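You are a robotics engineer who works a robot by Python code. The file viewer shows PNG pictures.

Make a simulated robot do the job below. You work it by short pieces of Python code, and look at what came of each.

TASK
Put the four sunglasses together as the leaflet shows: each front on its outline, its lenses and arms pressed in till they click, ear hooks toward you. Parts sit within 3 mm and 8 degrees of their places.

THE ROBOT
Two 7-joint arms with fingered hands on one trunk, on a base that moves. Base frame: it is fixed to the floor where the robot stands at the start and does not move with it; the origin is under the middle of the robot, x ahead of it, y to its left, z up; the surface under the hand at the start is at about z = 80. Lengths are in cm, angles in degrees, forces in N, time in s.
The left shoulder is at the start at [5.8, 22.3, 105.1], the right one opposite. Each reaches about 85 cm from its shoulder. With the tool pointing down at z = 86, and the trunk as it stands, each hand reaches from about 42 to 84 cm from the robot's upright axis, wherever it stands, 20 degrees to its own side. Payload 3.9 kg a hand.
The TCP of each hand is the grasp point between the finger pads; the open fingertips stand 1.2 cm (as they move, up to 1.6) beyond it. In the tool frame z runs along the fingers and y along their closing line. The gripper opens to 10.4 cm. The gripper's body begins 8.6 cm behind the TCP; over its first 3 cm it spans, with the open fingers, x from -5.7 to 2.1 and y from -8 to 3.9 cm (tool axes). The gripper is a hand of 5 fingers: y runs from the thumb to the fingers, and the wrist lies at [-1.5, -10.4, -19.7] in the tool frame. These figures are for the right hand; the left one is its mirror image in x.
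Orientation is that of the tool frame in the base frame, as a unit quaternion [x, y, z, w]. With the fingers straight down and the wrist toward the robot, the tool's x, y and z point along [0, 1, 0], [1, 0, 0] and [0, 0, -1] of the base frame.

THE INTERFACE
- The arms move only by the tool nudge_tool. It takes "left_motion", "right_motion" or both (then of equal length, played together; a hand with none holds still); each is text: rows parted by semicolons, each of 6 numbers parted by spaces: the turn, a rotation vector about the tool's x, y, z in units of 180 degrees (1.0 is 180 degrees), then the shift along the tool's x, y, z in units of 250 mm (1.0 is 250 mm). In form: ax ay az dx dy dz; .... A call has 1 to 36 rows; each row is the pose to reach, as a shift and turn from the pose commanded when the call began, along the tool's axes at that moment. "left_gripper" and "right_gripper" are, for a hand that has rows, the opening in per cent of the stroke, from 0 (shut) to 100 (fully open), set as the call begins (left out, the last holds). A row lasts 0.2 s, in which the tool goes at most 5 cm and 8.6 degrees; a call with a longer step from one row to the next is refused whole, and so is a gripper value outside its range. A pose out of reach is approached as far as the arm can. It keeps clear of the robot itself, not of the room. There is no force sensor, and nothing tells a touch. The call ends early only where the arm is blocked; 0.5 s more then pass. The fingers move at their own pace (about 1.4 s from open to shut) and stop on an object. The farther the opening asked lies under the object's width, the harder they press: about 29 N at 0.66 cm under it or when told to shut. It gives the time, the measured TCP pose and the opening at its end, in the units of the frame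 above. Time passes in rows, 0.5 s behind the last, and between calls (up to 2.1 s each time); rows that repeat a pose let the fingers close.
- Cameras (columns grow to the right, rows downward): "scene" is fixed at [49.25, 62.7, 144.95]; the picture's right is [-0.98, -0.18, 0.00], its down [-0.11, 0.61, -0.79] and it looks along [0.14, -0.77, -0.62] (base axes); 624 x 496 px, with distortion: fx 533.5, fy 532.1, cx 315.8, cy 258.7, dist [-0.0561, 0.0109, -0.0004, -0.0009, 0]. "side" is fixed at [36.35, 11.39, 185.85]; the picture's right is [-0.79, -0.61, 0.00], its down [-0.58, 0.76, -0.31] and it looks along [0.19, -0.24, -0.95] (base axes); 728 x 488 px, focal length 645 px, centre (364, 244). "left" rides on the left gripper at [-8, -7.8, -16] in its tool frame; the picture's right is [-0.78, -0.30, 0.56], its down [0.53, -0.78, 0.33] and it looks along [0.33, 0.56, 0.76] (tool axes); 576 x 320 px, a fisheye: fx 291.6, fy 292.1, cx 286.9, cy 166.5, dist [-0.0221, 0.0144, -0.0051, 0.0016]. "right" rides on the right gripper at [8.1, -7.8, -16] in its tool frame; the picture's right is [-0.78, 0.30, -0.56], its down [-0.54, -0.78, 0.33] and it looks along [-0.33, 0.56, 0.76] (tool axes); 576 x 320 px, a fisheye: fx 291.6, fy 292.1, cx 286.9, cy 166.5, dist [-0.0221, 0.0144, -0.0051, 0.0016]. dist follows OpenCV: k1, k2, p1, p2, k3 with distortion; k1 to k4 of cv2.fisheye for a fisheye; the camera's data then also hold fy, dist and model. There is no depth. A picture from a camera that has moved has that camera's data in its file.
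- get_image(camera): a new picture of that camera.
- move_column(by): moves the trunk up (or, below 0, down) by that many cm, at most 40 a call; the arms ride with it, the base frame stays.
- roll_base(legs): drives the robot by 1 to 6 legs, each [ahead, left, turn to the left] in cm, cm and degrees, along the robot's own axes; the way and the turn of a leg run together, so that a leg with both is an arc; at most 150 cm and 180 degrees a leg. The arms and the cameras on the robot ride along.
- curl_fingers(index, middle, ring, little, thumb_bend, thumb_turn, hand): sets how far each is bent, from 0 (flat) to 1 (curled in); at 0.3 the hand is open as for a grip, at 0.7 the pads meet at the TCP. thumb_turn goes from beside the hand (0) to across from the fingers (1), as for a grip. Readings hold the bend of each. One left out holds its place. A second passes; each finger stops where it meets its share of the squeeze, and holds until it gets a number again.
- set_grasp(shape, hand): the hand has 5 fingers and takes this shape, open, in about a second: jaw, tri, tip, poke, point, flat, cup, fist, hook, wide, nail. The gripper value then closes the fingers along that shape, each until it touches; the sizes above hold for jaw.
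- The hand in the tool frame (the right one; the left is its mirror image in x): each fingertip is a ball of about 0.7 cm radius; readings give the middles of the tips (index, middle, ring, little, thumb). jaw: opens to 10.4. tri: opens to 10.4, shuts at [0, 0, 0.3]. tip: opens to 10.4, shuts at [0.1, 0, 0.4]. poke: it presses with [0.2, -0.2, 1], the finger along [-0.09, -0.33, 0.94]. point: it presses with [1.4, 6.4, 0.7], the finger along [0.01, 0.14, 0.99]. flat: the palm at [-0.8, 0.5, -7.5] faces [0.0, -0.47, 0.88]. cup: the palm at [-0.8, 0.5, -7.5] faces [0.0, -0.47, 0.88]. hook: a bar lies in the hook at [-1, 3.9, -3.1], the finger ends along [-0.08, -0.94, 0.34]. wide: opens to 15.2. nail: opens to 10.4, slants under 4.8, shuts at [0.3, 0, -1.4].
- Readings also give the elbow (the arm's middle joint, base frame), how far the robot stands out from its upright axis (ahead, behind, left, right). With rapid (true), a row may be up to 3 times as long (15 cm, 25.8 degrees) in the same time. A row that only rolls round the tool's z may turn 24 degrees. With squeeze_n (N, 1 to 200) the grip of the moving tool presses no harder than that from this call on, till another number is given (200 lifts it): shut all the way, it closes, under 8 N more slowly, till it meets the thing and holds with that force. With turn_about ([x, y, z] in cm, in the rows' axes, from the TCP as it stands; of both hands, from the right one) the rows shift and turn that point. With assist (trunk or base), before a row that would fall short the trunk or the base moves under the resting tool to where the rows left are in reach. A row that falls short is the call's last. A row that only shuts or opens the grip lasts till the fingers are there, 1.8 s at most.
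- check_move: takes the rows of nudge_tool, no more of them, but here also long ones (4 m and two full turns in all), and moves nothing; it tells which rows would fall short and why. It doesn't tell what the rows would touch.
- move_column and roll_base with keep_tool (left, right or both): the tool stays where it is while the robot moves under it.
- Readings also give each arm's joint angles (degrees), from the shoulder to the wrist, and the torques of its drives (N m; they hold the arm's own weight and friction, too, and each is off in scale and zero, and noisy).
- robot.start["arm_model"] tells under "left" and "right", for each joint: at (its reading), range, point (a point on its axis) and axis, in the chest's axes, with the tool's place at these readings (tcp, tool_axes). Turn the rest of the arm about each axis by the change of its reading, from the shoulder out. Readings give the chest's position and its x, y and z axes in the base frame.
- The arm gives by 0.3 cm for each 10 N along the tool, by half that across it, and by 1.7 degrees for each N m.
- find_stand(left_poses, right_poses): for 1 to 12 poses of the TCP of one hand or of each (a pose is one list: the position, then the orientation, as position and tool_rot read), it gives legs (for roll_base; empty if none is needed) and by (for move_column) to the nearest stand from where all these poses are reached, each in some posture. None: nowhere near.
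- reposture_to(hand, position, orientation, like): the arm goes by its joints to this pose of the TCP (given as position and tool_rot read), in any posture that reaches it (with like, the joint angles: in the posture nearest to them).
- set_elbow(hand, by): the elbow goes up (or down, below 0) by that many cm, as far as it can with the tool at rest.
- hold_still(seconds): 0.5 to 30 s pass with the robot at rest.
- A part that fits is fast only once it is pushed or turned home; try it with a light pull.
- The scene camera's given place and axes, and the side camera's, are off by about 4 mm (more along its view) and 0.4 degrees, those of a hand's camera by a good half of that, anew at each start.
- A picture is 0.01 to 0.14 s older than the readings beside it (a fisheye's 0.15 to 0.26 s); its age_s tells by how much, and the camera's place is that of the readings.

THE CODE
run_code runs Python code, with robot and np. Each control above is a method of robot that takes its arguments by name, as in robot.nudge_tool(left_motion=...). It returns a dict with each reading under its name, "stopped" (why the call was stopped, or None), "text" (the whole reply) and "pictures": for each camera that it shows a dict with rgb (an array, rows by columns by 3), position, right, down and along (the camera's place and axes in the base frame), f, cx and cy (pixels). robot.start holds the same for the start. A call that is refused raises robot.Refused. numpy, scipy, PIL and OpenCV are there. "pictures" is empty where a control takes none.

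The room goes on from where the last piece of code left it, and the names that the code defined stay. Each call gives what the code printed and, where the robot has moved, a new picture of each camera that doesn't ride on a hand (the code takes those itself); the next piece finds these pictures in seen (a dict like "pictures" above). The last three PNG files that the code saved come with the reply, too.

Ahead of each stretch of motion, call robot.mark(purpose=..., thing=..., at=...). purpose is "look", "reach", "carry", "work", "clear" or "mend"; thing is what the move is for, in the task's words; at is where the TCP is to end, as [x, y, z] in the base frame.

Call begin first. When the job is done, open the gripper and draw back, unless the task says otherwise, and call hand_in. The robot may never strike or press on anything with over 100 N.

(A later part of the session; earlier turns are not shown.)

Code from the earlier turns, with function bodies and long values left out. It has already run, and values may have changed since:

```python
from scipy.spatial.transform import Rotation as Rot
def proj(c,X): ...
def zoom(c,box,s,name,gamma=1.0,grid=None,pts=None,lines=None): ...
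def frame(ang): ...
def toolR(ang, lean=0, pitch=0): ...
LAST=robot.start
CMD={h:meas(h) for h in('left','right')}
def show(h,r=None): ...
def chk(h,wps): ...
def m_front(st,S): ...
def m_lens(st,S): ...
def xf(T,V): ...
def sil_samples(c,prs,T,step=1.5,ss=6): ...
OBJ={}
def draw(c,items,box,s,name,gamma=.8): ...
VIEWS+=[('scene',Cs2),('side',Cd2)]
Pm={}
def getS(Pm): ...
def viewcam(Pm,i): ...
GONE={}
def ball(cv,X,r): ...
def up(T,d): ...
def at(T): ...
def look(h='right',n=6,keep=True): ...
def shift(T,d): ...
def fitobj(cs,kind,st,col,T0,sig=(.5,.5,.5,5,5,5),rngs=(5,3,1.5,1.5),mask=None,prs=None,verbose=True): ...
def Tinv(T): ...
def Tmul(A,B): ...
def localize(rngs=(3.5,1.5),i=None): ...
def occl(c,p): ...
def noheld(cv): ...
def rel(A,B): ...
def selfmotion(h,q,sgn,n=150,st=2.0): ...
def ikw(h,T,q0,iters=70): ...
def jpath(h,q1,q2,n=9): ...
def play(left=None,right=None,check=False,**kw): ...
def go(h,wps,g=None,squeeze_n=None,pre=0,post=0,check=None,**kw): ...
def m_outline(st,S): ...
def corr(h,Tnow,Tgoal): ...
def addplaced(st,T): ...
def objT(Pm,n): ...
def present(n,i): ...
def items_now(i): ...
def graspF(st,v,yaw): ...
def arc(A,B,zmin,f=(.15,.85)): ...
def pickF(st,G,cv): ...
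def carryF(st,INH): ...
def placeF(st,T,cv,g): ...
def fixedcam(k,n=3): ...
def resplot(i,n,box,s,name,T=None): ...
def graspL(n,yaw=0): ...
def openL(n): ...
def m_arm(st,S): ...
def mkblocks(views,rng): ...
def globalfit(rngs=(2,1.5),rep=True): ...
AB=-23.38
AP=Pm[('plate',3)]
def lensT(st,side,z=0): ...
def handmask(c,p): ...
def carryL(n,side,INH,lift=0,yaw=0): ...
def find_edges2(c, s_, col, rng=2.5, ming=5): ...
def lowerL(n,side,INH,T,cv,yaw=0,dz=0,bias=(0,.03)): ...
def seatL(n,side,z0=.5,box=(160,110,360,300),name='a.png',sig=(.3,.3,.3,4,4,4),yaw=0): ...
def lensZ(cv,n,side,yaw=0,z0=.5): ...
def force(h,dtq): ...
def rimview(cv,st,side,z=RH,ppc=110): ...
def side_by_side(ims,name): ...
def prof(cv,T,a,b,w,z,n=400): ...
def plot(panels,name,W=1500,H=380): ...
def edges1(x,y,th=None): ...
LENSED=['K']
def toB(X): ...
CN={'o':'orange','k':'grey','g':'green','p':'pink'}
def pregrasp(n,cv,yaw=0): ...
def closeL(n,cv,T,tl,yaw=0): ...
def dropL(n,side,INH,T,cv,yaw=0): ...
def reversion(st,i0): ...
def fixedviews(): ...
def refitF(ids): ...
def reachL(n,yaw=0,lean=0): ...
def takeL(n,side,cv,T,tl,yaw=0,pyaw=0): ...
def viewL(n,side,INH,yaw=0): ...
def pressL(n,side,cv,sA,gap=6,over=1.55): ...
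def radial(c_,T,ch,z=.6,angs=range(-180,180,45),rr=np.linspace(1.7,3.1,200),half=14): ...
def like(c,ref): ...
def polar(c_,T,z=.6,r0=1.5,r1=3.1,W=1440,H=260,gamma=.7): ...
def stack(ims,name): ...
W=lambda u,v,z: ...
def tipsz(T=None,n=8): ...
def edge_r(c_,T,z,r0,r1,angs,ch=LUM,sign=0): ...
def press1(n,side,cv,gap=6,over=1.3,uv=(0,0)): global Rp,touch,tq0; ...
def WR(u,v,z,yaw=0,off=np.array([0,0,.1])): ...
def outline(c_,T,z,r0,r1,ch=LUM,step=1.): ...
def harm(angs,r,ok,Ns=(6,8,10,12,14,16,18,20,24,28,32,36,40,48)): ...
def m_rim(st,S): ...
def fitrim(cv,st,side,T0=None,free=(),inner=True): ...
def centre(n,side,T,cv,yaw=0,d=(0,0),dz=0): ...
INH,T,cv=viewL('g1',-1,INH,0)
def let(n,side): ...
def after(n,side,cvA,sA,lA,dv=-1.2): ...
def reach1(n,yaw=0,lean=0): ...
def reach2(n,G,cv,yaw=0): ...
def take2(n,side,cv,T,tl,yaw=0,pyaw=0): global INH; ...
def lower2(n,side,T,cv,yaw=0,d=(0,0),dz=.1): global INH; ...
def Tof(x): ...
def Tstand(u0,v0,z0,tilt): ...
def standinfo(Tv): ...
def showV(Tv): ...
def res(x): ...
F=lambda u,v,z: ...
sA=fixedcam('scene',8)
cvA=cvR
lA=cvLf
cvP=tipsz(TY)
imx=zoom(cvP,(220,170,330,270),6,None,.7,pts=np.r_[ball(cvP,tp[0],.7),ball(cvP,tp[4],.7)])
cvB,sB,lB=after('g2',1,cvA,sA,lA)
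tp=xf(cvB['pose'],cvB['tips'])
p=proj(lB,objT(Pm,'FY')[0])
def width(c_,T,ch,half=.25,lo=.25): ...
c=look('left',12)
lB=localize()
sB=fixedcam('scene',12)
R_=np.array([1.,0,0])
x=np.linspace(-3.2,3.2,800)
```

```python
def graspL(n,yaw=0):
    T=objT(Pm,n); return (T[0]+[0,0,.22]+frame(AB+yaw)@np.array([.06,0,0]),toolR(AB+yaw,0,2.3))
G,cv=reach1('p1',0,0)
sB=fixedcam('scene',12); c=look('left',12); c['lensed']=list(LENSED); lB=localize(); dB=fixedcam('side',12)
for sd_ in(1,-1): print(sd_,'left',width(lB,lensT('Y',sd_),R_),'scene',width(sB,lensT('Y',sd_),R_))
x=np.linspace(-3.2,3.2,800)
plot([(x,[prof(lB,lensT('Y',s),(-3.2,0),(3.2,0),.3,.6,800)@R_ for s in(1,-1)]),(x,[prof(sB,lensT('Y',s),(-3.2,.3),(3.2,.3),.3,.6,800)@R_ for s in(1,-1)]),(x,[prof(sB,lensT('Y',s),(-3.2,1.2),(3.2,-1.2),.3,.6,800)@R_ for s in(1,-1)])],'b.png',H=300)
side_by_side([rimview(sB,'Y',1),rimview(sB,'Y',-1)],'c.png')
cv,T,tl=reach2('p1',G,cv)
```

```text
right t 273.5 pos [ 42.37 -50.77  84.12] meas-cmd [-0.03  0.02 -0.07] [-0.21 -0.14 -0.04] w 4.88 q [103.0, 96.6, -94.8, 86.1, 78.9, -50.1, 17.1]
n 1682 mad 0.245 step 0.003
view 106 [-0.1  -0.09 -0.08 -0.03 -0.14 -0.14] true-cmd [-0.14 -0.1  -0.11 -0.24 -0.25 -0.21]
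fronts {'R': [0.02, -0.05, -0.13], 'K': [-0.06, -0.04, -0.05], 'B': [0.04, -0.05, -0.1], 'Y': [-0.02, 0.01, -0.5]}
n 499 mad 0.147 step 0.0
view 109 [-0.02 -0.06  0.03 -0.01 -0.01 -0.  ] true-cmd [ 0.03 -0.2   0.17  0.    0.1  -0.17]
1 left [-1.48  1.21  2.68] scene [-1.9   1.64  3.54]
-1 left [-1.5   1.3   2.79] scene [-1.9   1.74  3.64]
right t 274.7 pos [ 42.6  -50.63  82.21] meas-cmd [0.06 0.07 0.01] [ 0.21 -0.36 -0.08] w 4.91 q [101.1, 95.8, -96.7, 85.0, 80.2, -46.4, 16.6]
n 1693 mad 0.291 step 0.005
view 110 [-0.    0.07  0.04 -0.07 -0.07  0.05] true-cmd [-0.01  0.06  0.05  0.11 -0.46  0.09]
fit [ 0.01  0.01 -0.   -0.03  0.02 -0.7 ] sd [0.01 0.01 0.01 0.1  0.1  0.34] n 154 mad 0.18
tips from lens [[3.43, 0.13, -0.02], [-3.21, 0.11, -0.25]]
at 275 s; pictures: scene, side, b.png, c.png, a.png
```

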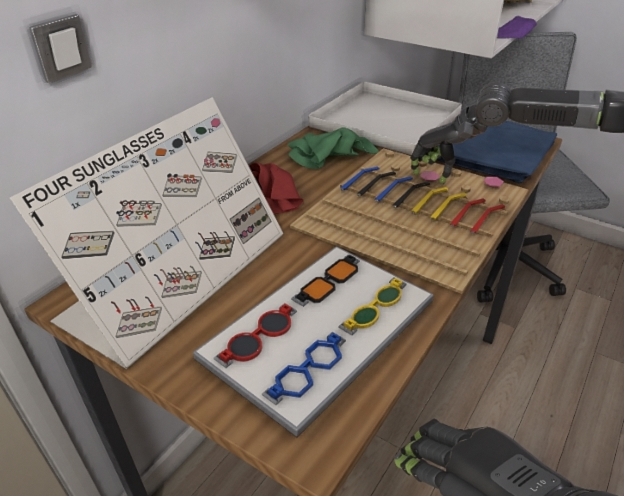

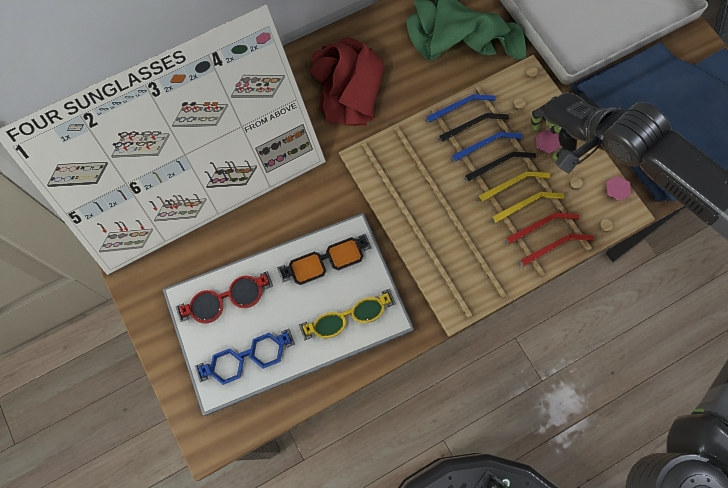

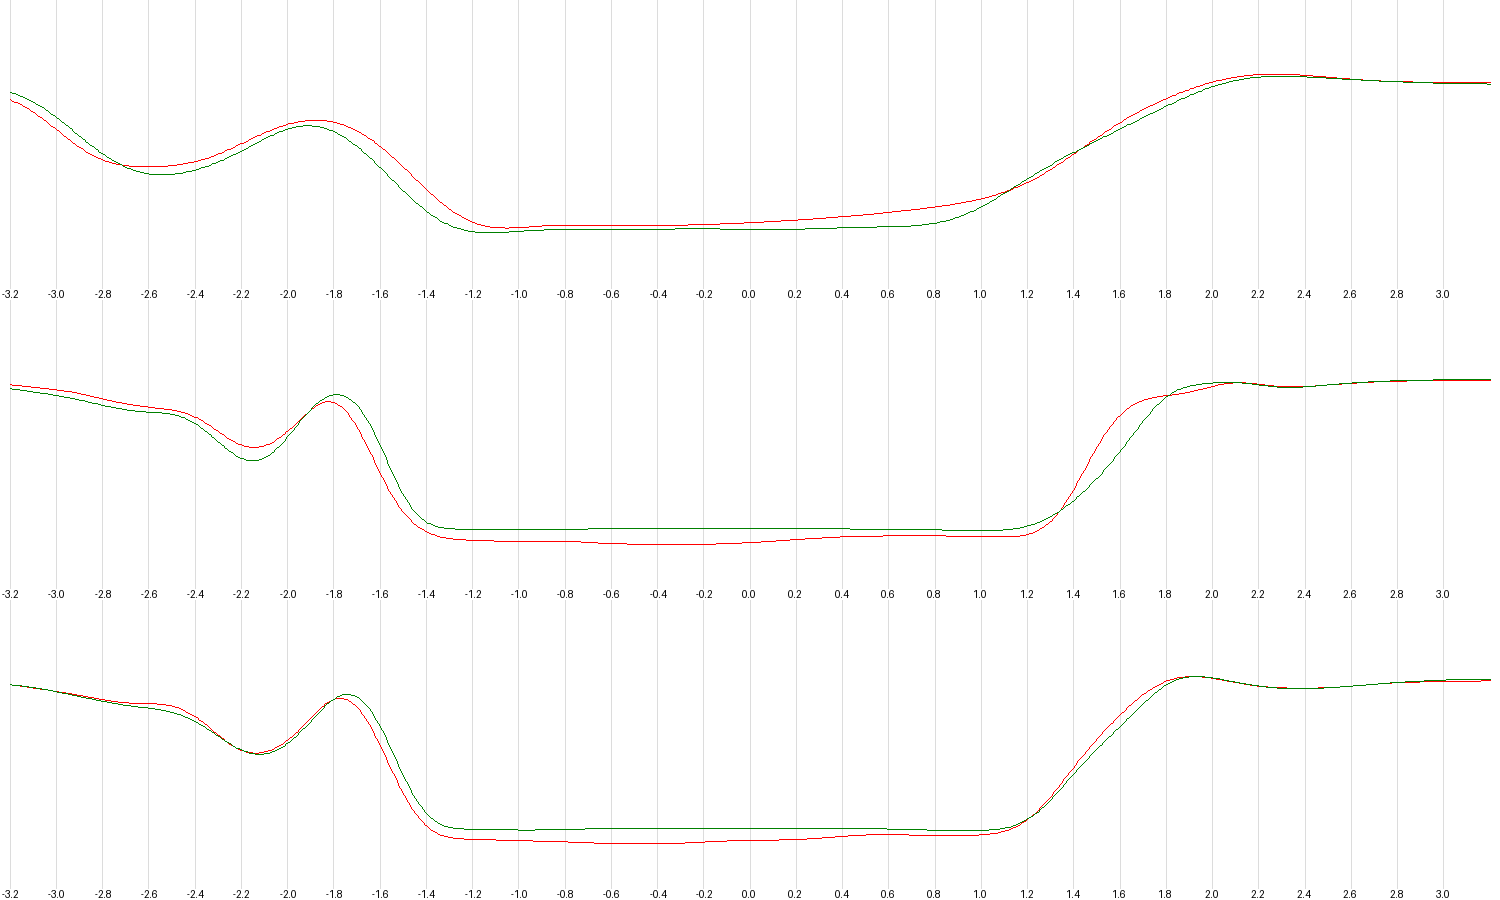

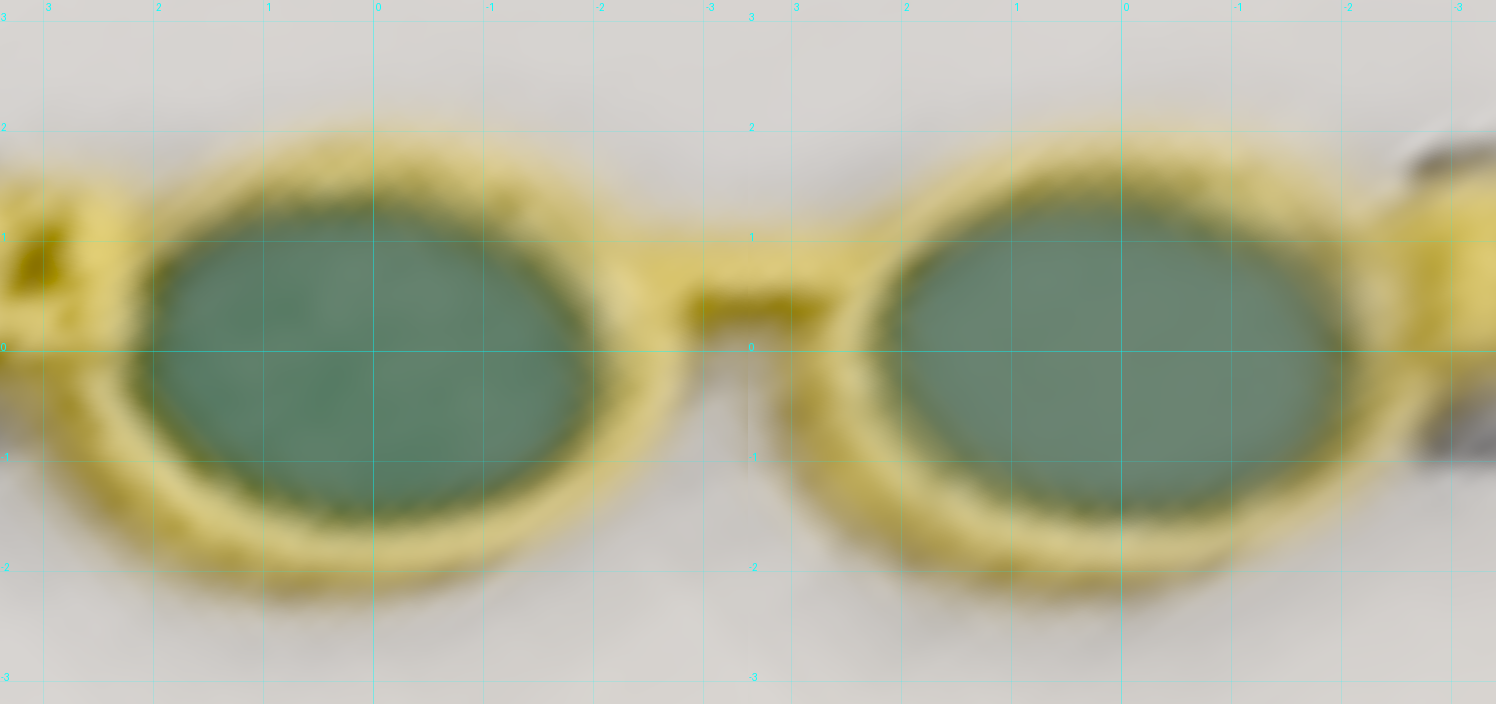

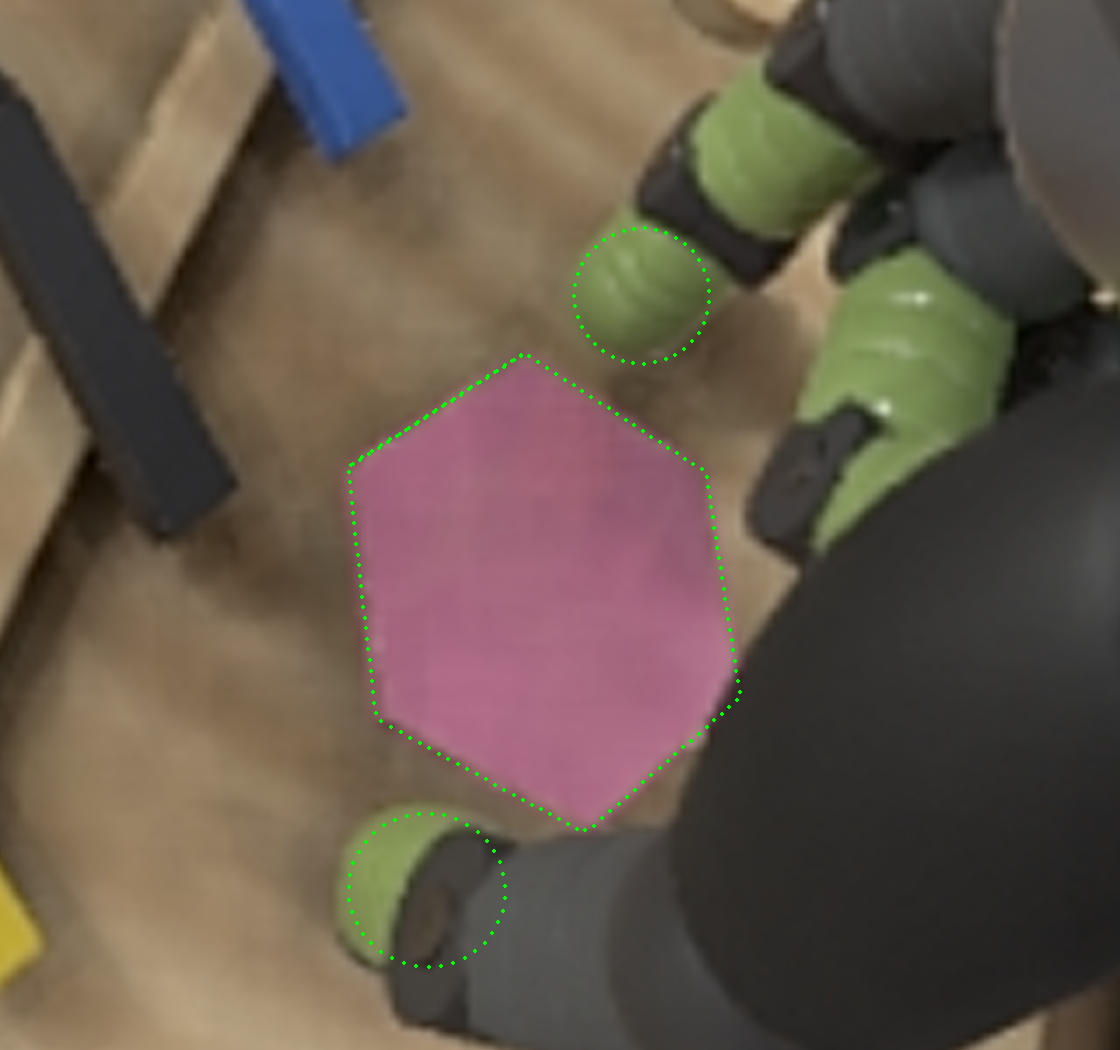

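```python
def close2(n,cv,T,tl,yaw=0,dd=.13):
    global INH
    st,col=OBJ[n]['st'],OBJ[n]['col']
    d=frame(AB+yaw)@(np.array([.05,0,-.12])-tl.mean(0)); a=(tl[0,2]-tl[1,2]-dd)/(tl[0,0]-tl[1,0]); a=np.clip(a,-.025,.025)
    dR=Rot.from_rotvec(frame(AB+yaw)@np.array([0,a,0])).as_matrix()
    G2=(CMD['right'][0]+d,dR@CMD['right'][1])
    play(right=[G2]*4,rg=0,squeeze_n=6); show('right'); GONE[n]=len(VIEWS)
    INH=Tmul(Tinv((cv['pose'][0]+d,dR@cv['pose'][1])),T)
    c=look(); c['held']=[(m_lens(st,getS(Pm)),INH)]; c['lensed']=list(LENSED); cv=localize()
    T1=fitobj(noheld(cv),'lens',st,col,T,sig=(.2,.1,.05,1.5,3,4),rngs=(3,1.5,1.2)); INH=Tmul(Tinv(cv['pose']),T1)
    tp=xf(cv['pose'],cv['tips']); print('lens moved',rel(T1,T),'tips in lens frame',np.round((tp[[0,4]]-T1[0])@T1[1],2).tolist())
    zoom(cv,(200,140,360,290),7,'a.png',.8,pts=np.r_[ball(cv,tp[0],.7),ball(cv,tp[4],.7),sil_samples(cv,m_lens(st,getS(Pm)),T1)['p']])
    return cv
def carry2(n,side,pyaw=0):
    global INH
    st=OBJ[n]['st']
    robot.mark(purpose='carry',thing=CN[n[0]]+' lens',at=at(lensT(st,side,1.7)))
    TG=Tmul((lensT(st,side,1.45)[0],lensT(st,side)[1]@frame(pyaw)),Tinv(INH)); d=frame(AP)@np.array([0,-.7,1.3])
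    S_=up(CMD['right'],3.5)
    go('right',[S_]+arc(S_,shift(TG,2.4*d),86.5,(.15,.85))+[shift(TG,d)],acc=.7,rnd=2,check=True)
    INH,T,cv=viewL(n,side,INH,pyaw); return T,cv
cv=close2('p1',cv,T,tl)
```

```text
right t 276.0 pos [ 42.46 -50.77  82.28] meas-cmd [0.02 0.01 0.07] [0.18 0.   0.17] w 3.62 q [101.2, 95.3, -96.4, 84.1, 81.0, -47.9, 15.8]
n 1604 mad 0.308 step 0.011
view 111 [ 0.05  0.04 -0.04 -0.08 -0.15 -0.03] true-cmd [ 0.04  0.   -0.07  0.11 -0.18  0.12]
fit [ 0.08  0.   -0.   -0.55 -0.29  0.54] sd [0.02 0.02 0.04 0.54 0.62 0.34] n 122 mad 0.08
lens moved [ 0.08  0.   -0.   -0.55 -0.29  0.54] tips in lens frame [[2.57, 0.08, -0.15], [-2.54, -0.01, -0.17]]
at 276 s; pictures: scene, side, a.png
```

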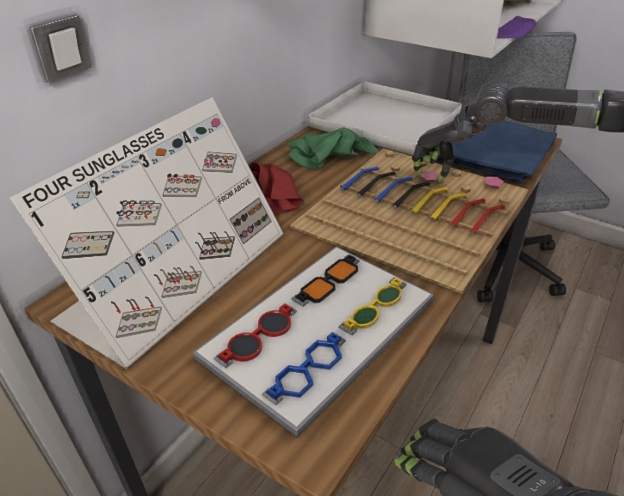

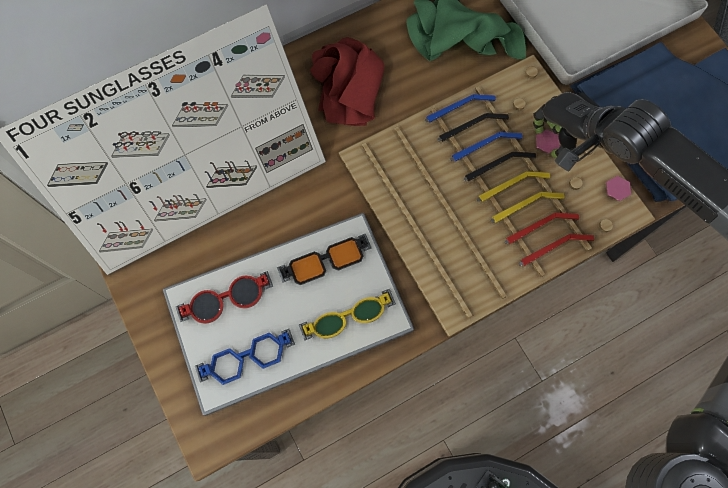

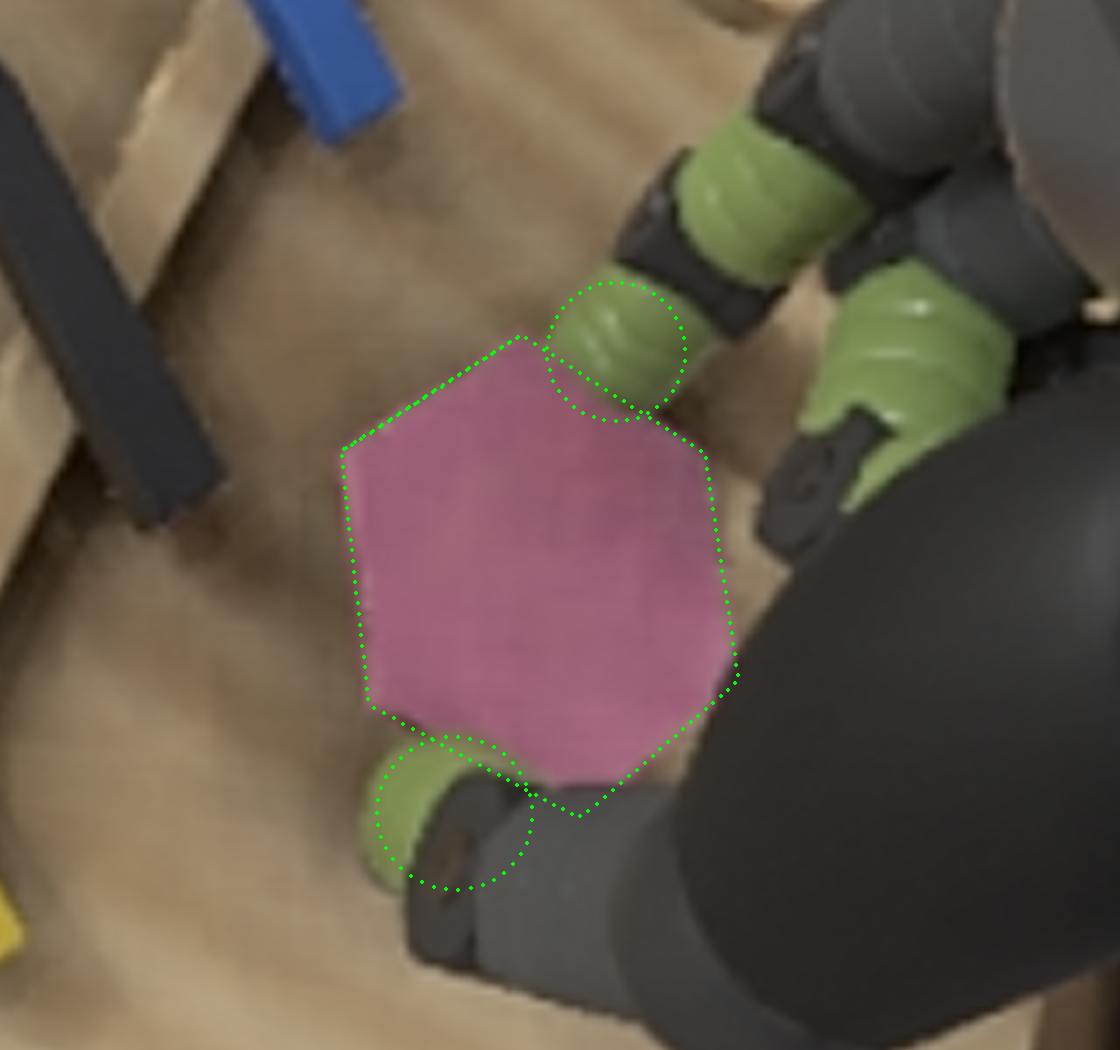

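```python
T,cv=carry2('p1',-1); print(fitrim(cv,'B',1),fitrim(cv,'B',-1))
```

```text
right t 282.1 pos [57.96  7.53 84.84] meas-cmd [ 0.06 -0.09  0.04] [-0.05 -0.06 -0.08] w 3.64 q [101.2, 19.7, -92.3, 89.8, 53.8, -94.0, 99.7]
n 800 mad 0.299 step 0.004
view 112 [ 0.03  0.08 -0.07  0.06  0.17 -0.03] true-cmd [ 0.11 -0.02 -0.04  0.01  0.12 -0.08]
fit [ 0.02 -0.03 -0.01 -0.    0.12  0.3 ] sd [0.02 0.01 0.04 0.39 0.34 0.35] n 99 mad 0.09
lens in rim frame [ 0.12 -0.69  2.7  -0.06  0.23  0.22] tips in lens frame [[2.55, 0.1, -0.14], [-2.56, 0.04, -0.17]]
({0: 0.008, 1: -0.026, 'b': -0.112}, 415, 0.14, np.float64(0.003)) ({0: -0.028, 1: 0.028, 'b': 0.195}, 210, 0.28, np.float64(0.004))
at 282 s; pictures: scene, side, a.png
```

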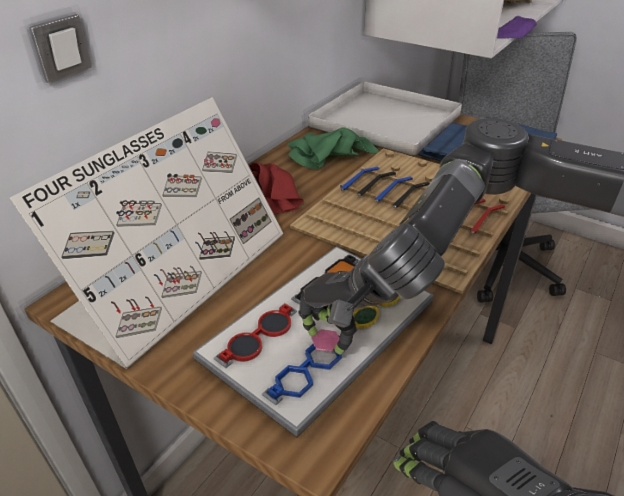

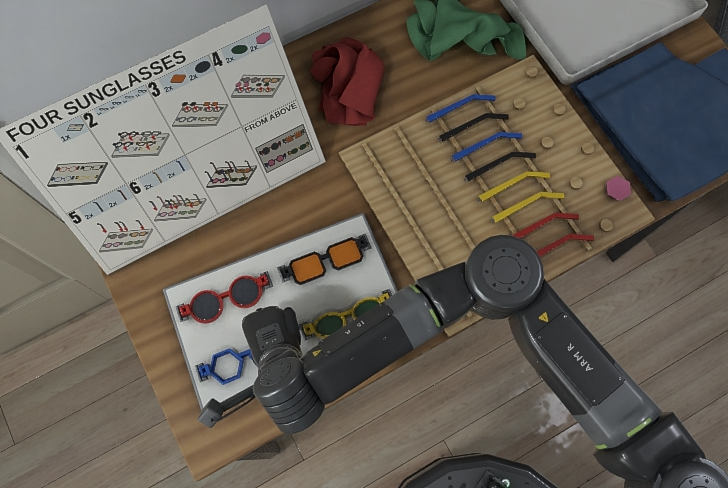

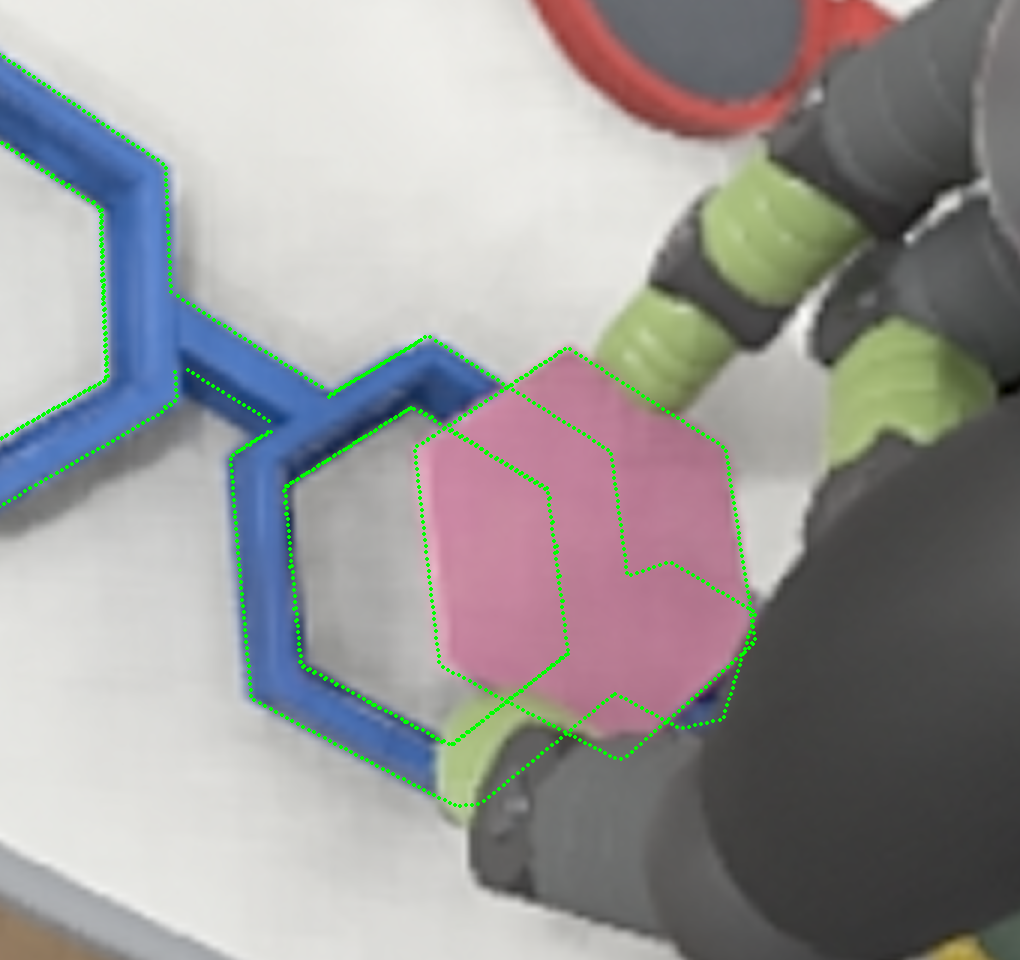

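```python
T,cv=lower2('p1',-1,T,cv,0,d=(-.02,.02),dz=.15); print(fitrim(cv,'B',1),fitrim(cv,'B',-1))
```

```text
right t 283.3 pos [58.12  8.27 83.46] meas-cmd [-0.02 -0.04 -0.22] [0.02 0.17 0.13] w 3.64 q [99.8, 18.3, -92.8, 88.4, 52.6, -93.2, 100.3]
n 697 mad 0.26 step 0.003
view 113 [ 0.04 -0.19  0.08  0.02  0.17 -0.07] true-cmd [-0.03 -0.21 -0.08  0.03  0.39  0.09]
fit [-0.01 -0.01 -0.01 -0.27 -0.08 -0.03] sd [0.02 0.02 0.03 0.42 0.34 0.43] n 99 mad 0.19
lens in rim frame [-0.05 -0.22  1.54 -0.39  0.16  0.14] tips in lens frame [[2.56, 0.11, -0.13], [-2.55, 0.04, -0.16]]
({0: 0.001, 1: -0.01, 'b': -0.036}, 415, 0.26, np.float64(0.003)) ({0: -0.013, 1: 0.04, 'b': 0.34}, 139, 0.24, np.float64(0.005))
at 283 s; pictures: scene, side, a.png
```

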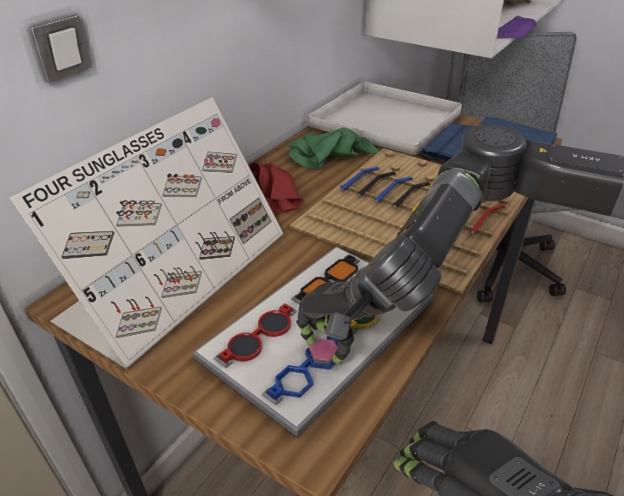

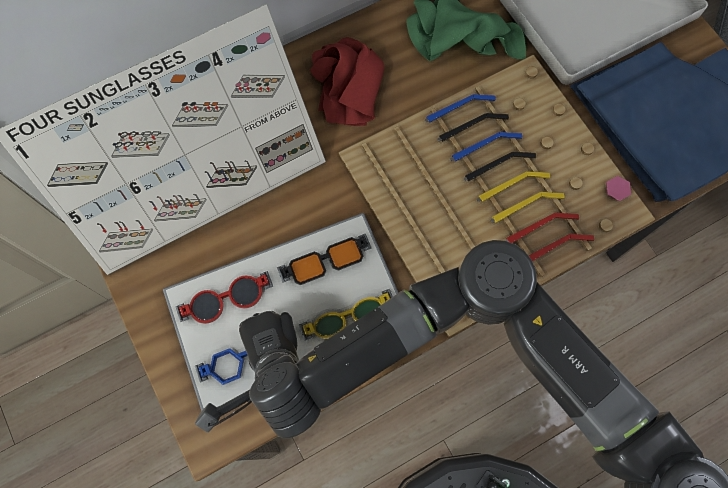

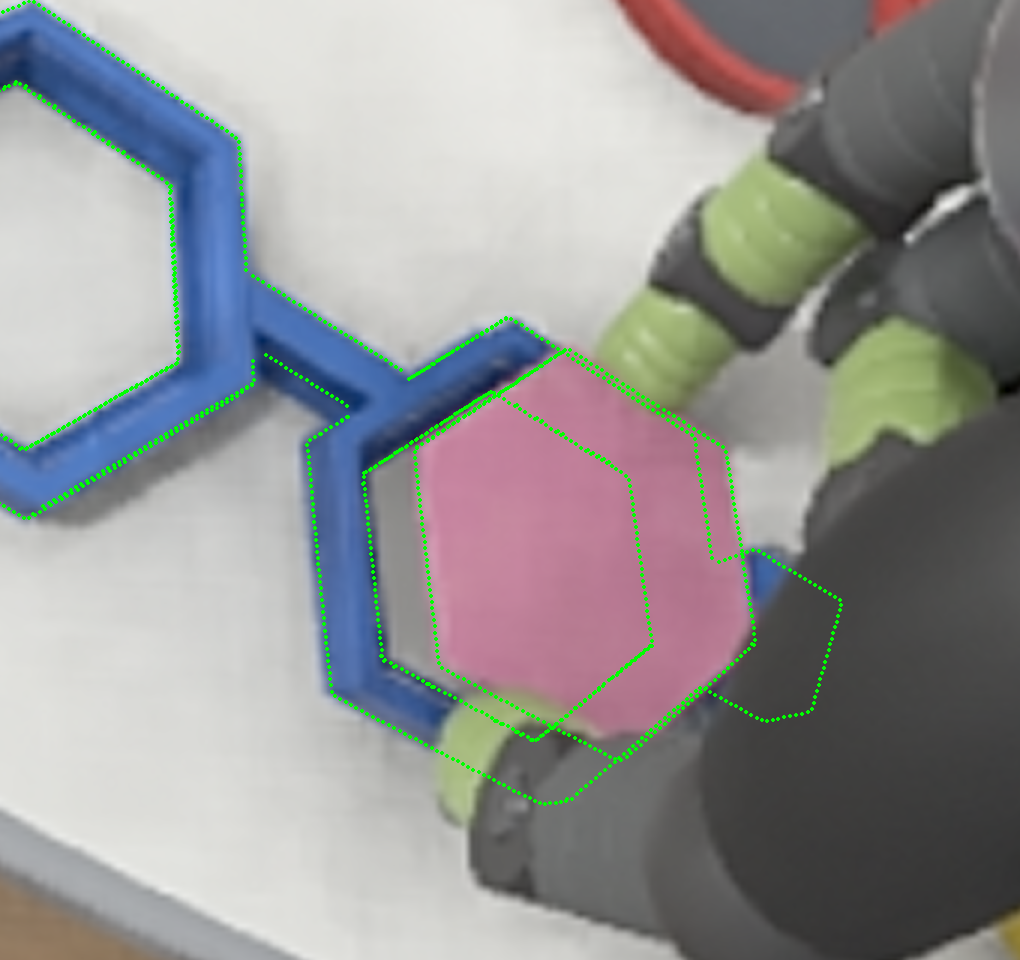

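```python
INH,T,cv=centre('p1',-1,T,cv,d=(-.01,-.01)); print(fitrim(cv,'B',1),fitrim(cv,'B',-1))
```

```text
right t 283.9 pos [58.24  8.37 83.52] meas-cmd [-0.04 -0.1  -0.16] [0.02 0.17 0.13] w 3.64 q [99.7, 17.9, -92.8, 88.0, 52.5, -93.2, 100.2]
n 696 mad 0.265 step 0.003
view 114 [-0.08 -0.08 -0.01  0.01  0.17 -0.07] true-cmd [-0.1  -0.16 -0.17  0.03  0.4   0.09]
fit [-0.02 -0.02 -0.01  0.09 -0.07 -0.06] sd [0.02 0.02 0.04 0.43 0.36 0.47] n 97 mad 0.16
lens in rim frame [-0.11 -0.03  1.43 -0.31  0.1   0.09] tips in lens frame [[2.57, 0.13, -0.12], [-2.54, 0.06, -0.15]]
({0: 0.006, 1: -0.013, 'b': -0.083}, 440, 0.17, np.float64(0.002)) ({0: -0.022, 1: 0.038, 'b': 0.369}, 113, 0.24, np.float64(0.005))
at 284 s; pictures: scene, side, a.png
```

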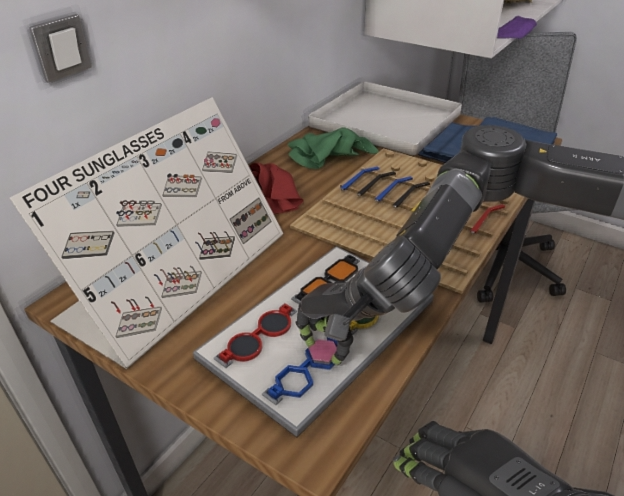

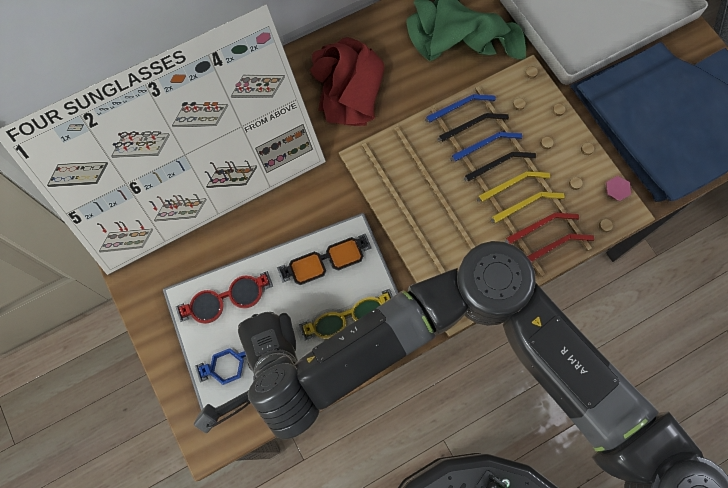

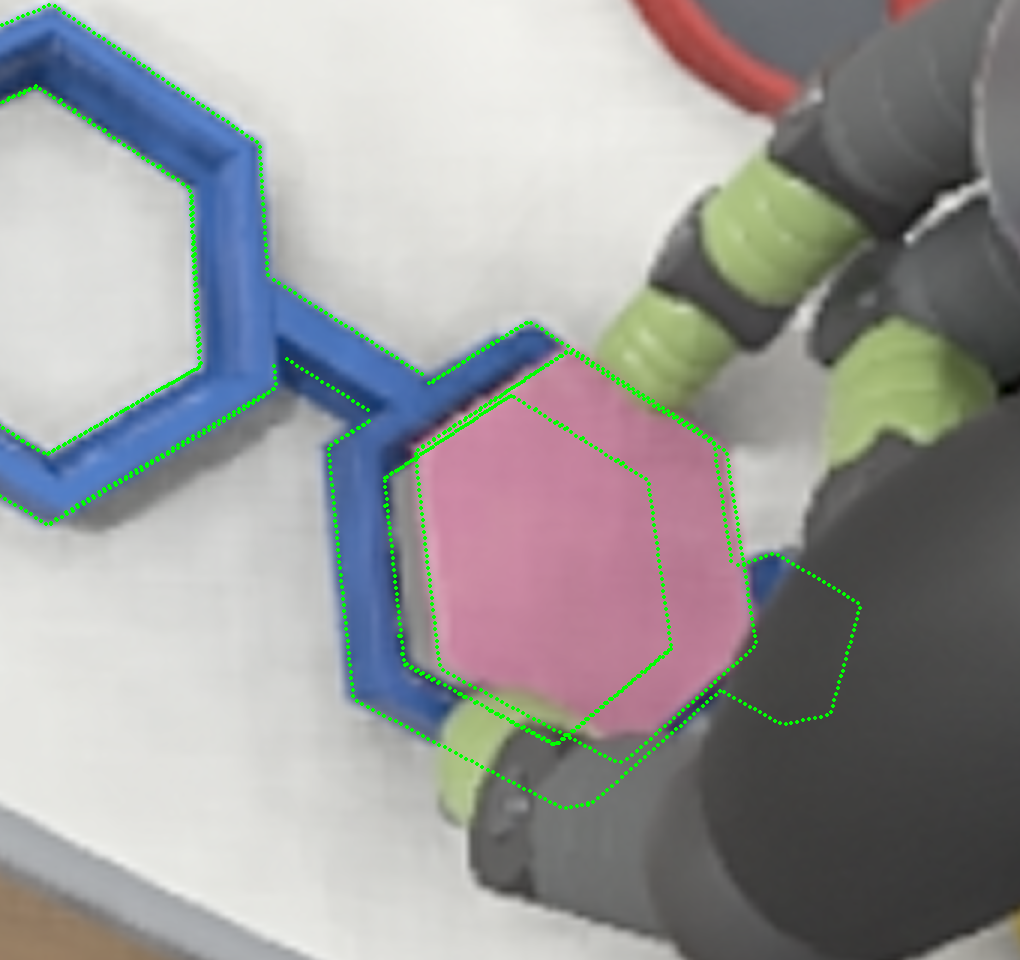

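```python
INH,T,cv=centre('p1',-1,T,cv,d=(.02,.0),dz=.06); print(fitrim(cv,'B',1),fitrim(cv,'B',-1))
```

```text
right t 284.4 pos [58.49  8.25 83.71] meas-cmd [ 0.08 -0.18 -0.03] [0.02 0.17 0.13] w 3.64 q [99.8, 18.0, -92.7, 87.8, 52.6, -93.1, 99.9]
n 687 mad 0.276 step 0.006
view 115 [-0.07  0.06 -0.12  0.01  0.19 -0.03] true-cmd [-0.15 -0.03 -0.2   0.04  0.39  0.11]
fit [-0.03 -0.02 -0.    0.11 -0.21  0.73] sd [0.02 0.02 0.04 0.43 0.36 0.58] n 76 mad 0.13
lens in rim frame [-0.11  0.07  1.46 -0.18 -0.11  0.84] tips in lens frame [[2.6, 0.12, -0.13], [-2.51, 0.11, -0.14]]
({0: 0.003, 1: -0.01, 'b': -0.041}, 443, 0.2, np.float64(0.002)) ({0: -0.006, 1: 0.044, 'b': 0.455}, 110, 0.22, np.float64(0.006))
at 284 s; pictures: scene, side, a.png
```

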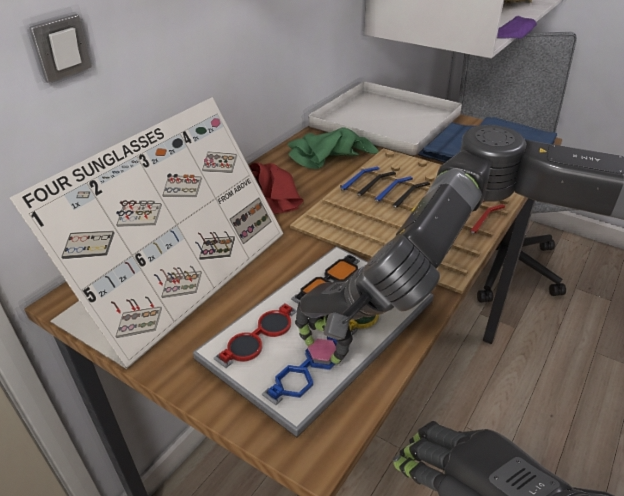

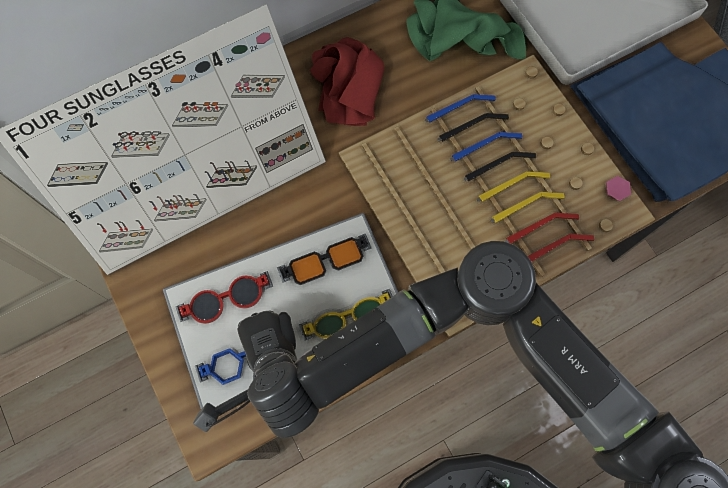

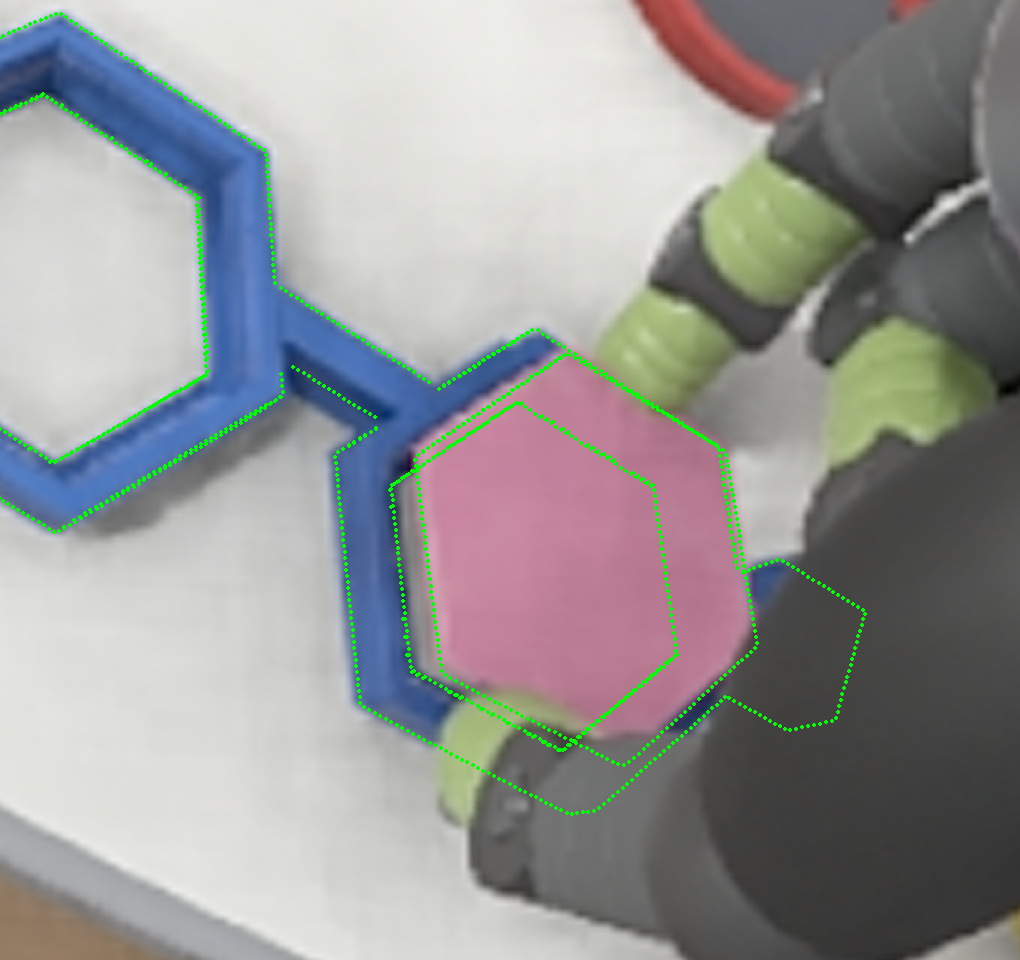

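```python
INH=VIEWS[113][1]['held'][0][1]
for i in(113,114,115):
    cv_=viewcam(Pm,i); print(i,rel(Tmul(cv_['pose'],INH),lensT('B',-1)))
T=Tmul(cv['pose'],INH)
draw(cv,[(m_lens('B',getS(Pm)),T),(m_front('B',getS(Pm)),objT(Pm,'FB'))],(215,165,335,275),9,'a.png',.7)
```

```text
113 [-0.04 -0.22  1.55 -0.11  0.24  0.17]
114 [-0.08  0.    1.45 -0.12  0.25  0.17]
115 [-0.06  0.12  1.48 -0.11  0.25  0.2 ]
at 284 s; pictures: a.png
```

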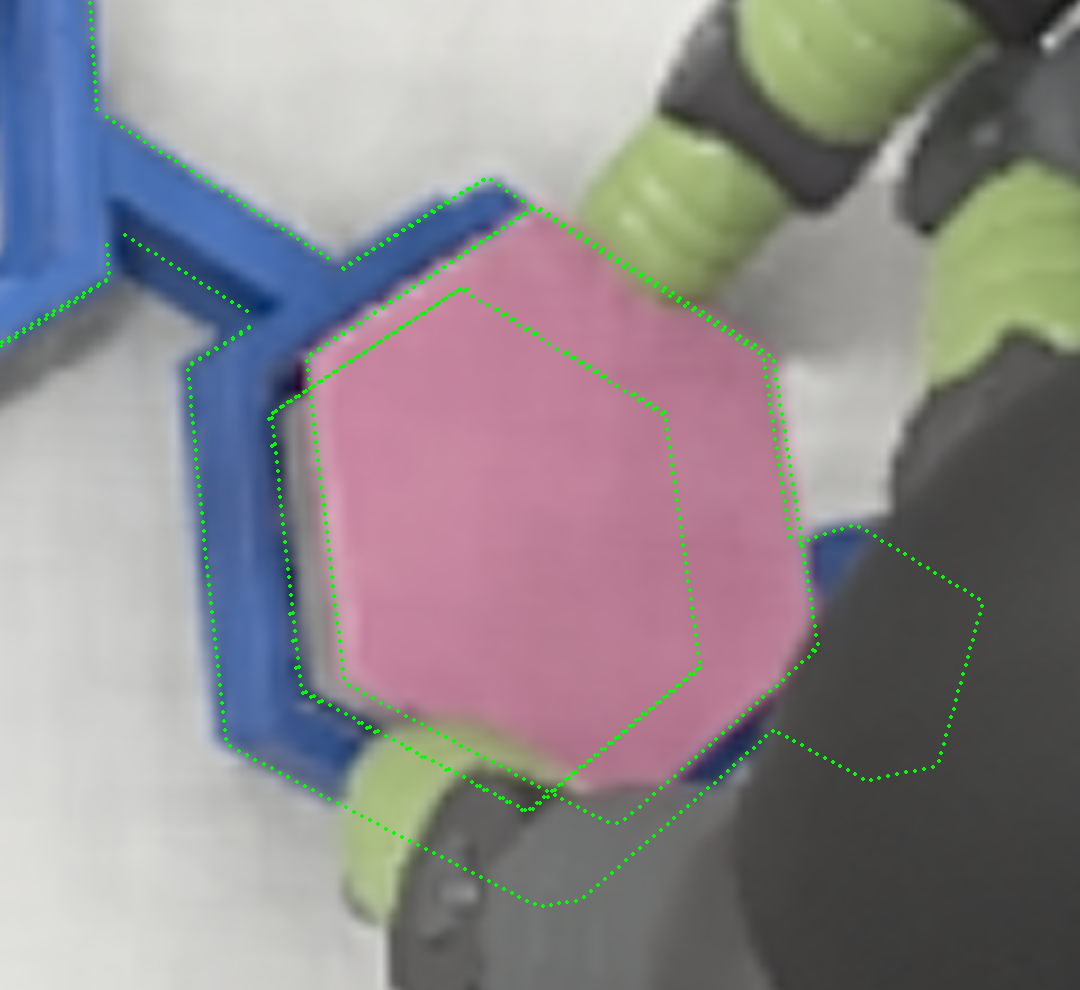

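```python
def nudge(n,side,u,v,z=0,rows_=2):
    st=OBJ[n]['st']
    play(right=[shift(CMD['right'],frame(AP)@np.array([u,v,z]))]*rows_); show('right')
    return peek(n,side)
def peek(n,side):
    st=OBJ[n]['st']
    c=look(); c['held']=[(m_lens(st,getS(Pm)),INH)]; c['lensed']=list(LENSED); cv=localize(); T=Tmul(cv['pose'],INH)
    print('lens in rim frame',rel(T,lensT(st,side)),fitrim(cv,st,1),fitrim(cv,st,-1))
    draw(cv,[(m_lens(st,getS(Pm)),T),(m_front(st,getS(Pm)),objT(Pm,'F'+st))],(215,165,335,275),9,'a.png',.7)
    return T,cv
T,cv=nudge('p1',-1,.03,-.17)
```

```text
right t 284.9 pos [58.2   8.39 83.7 ] meas-cmd [-0.15  0.12 -0.04] [0.02 0.17 0.13] w 3.64 q [99.8, 18.3, -92.6, 88.1, 52.6, -93.2, 100.0]
n 722 mad 0.303 step 0.004
view 116 [ 0.1   0.03 -0.08  0.02  0.21 -0.06] true-cmd [-0.    0.04 -0.15  0.02  0.43  0.06]
lens in rim frame [ 0.06  0.09  1.54 -0.14  0.27  0.14] ({0: 0.006, 1: -0.016, 'b': -0.079}, 461, 0.18, np.float64(0.002)) ({0: -0.015, 1: 0.039, 'b': 0.44}, 120, 0.22, np.float64(0.005))
at 285 s; pictures: scene, side, a.png
```

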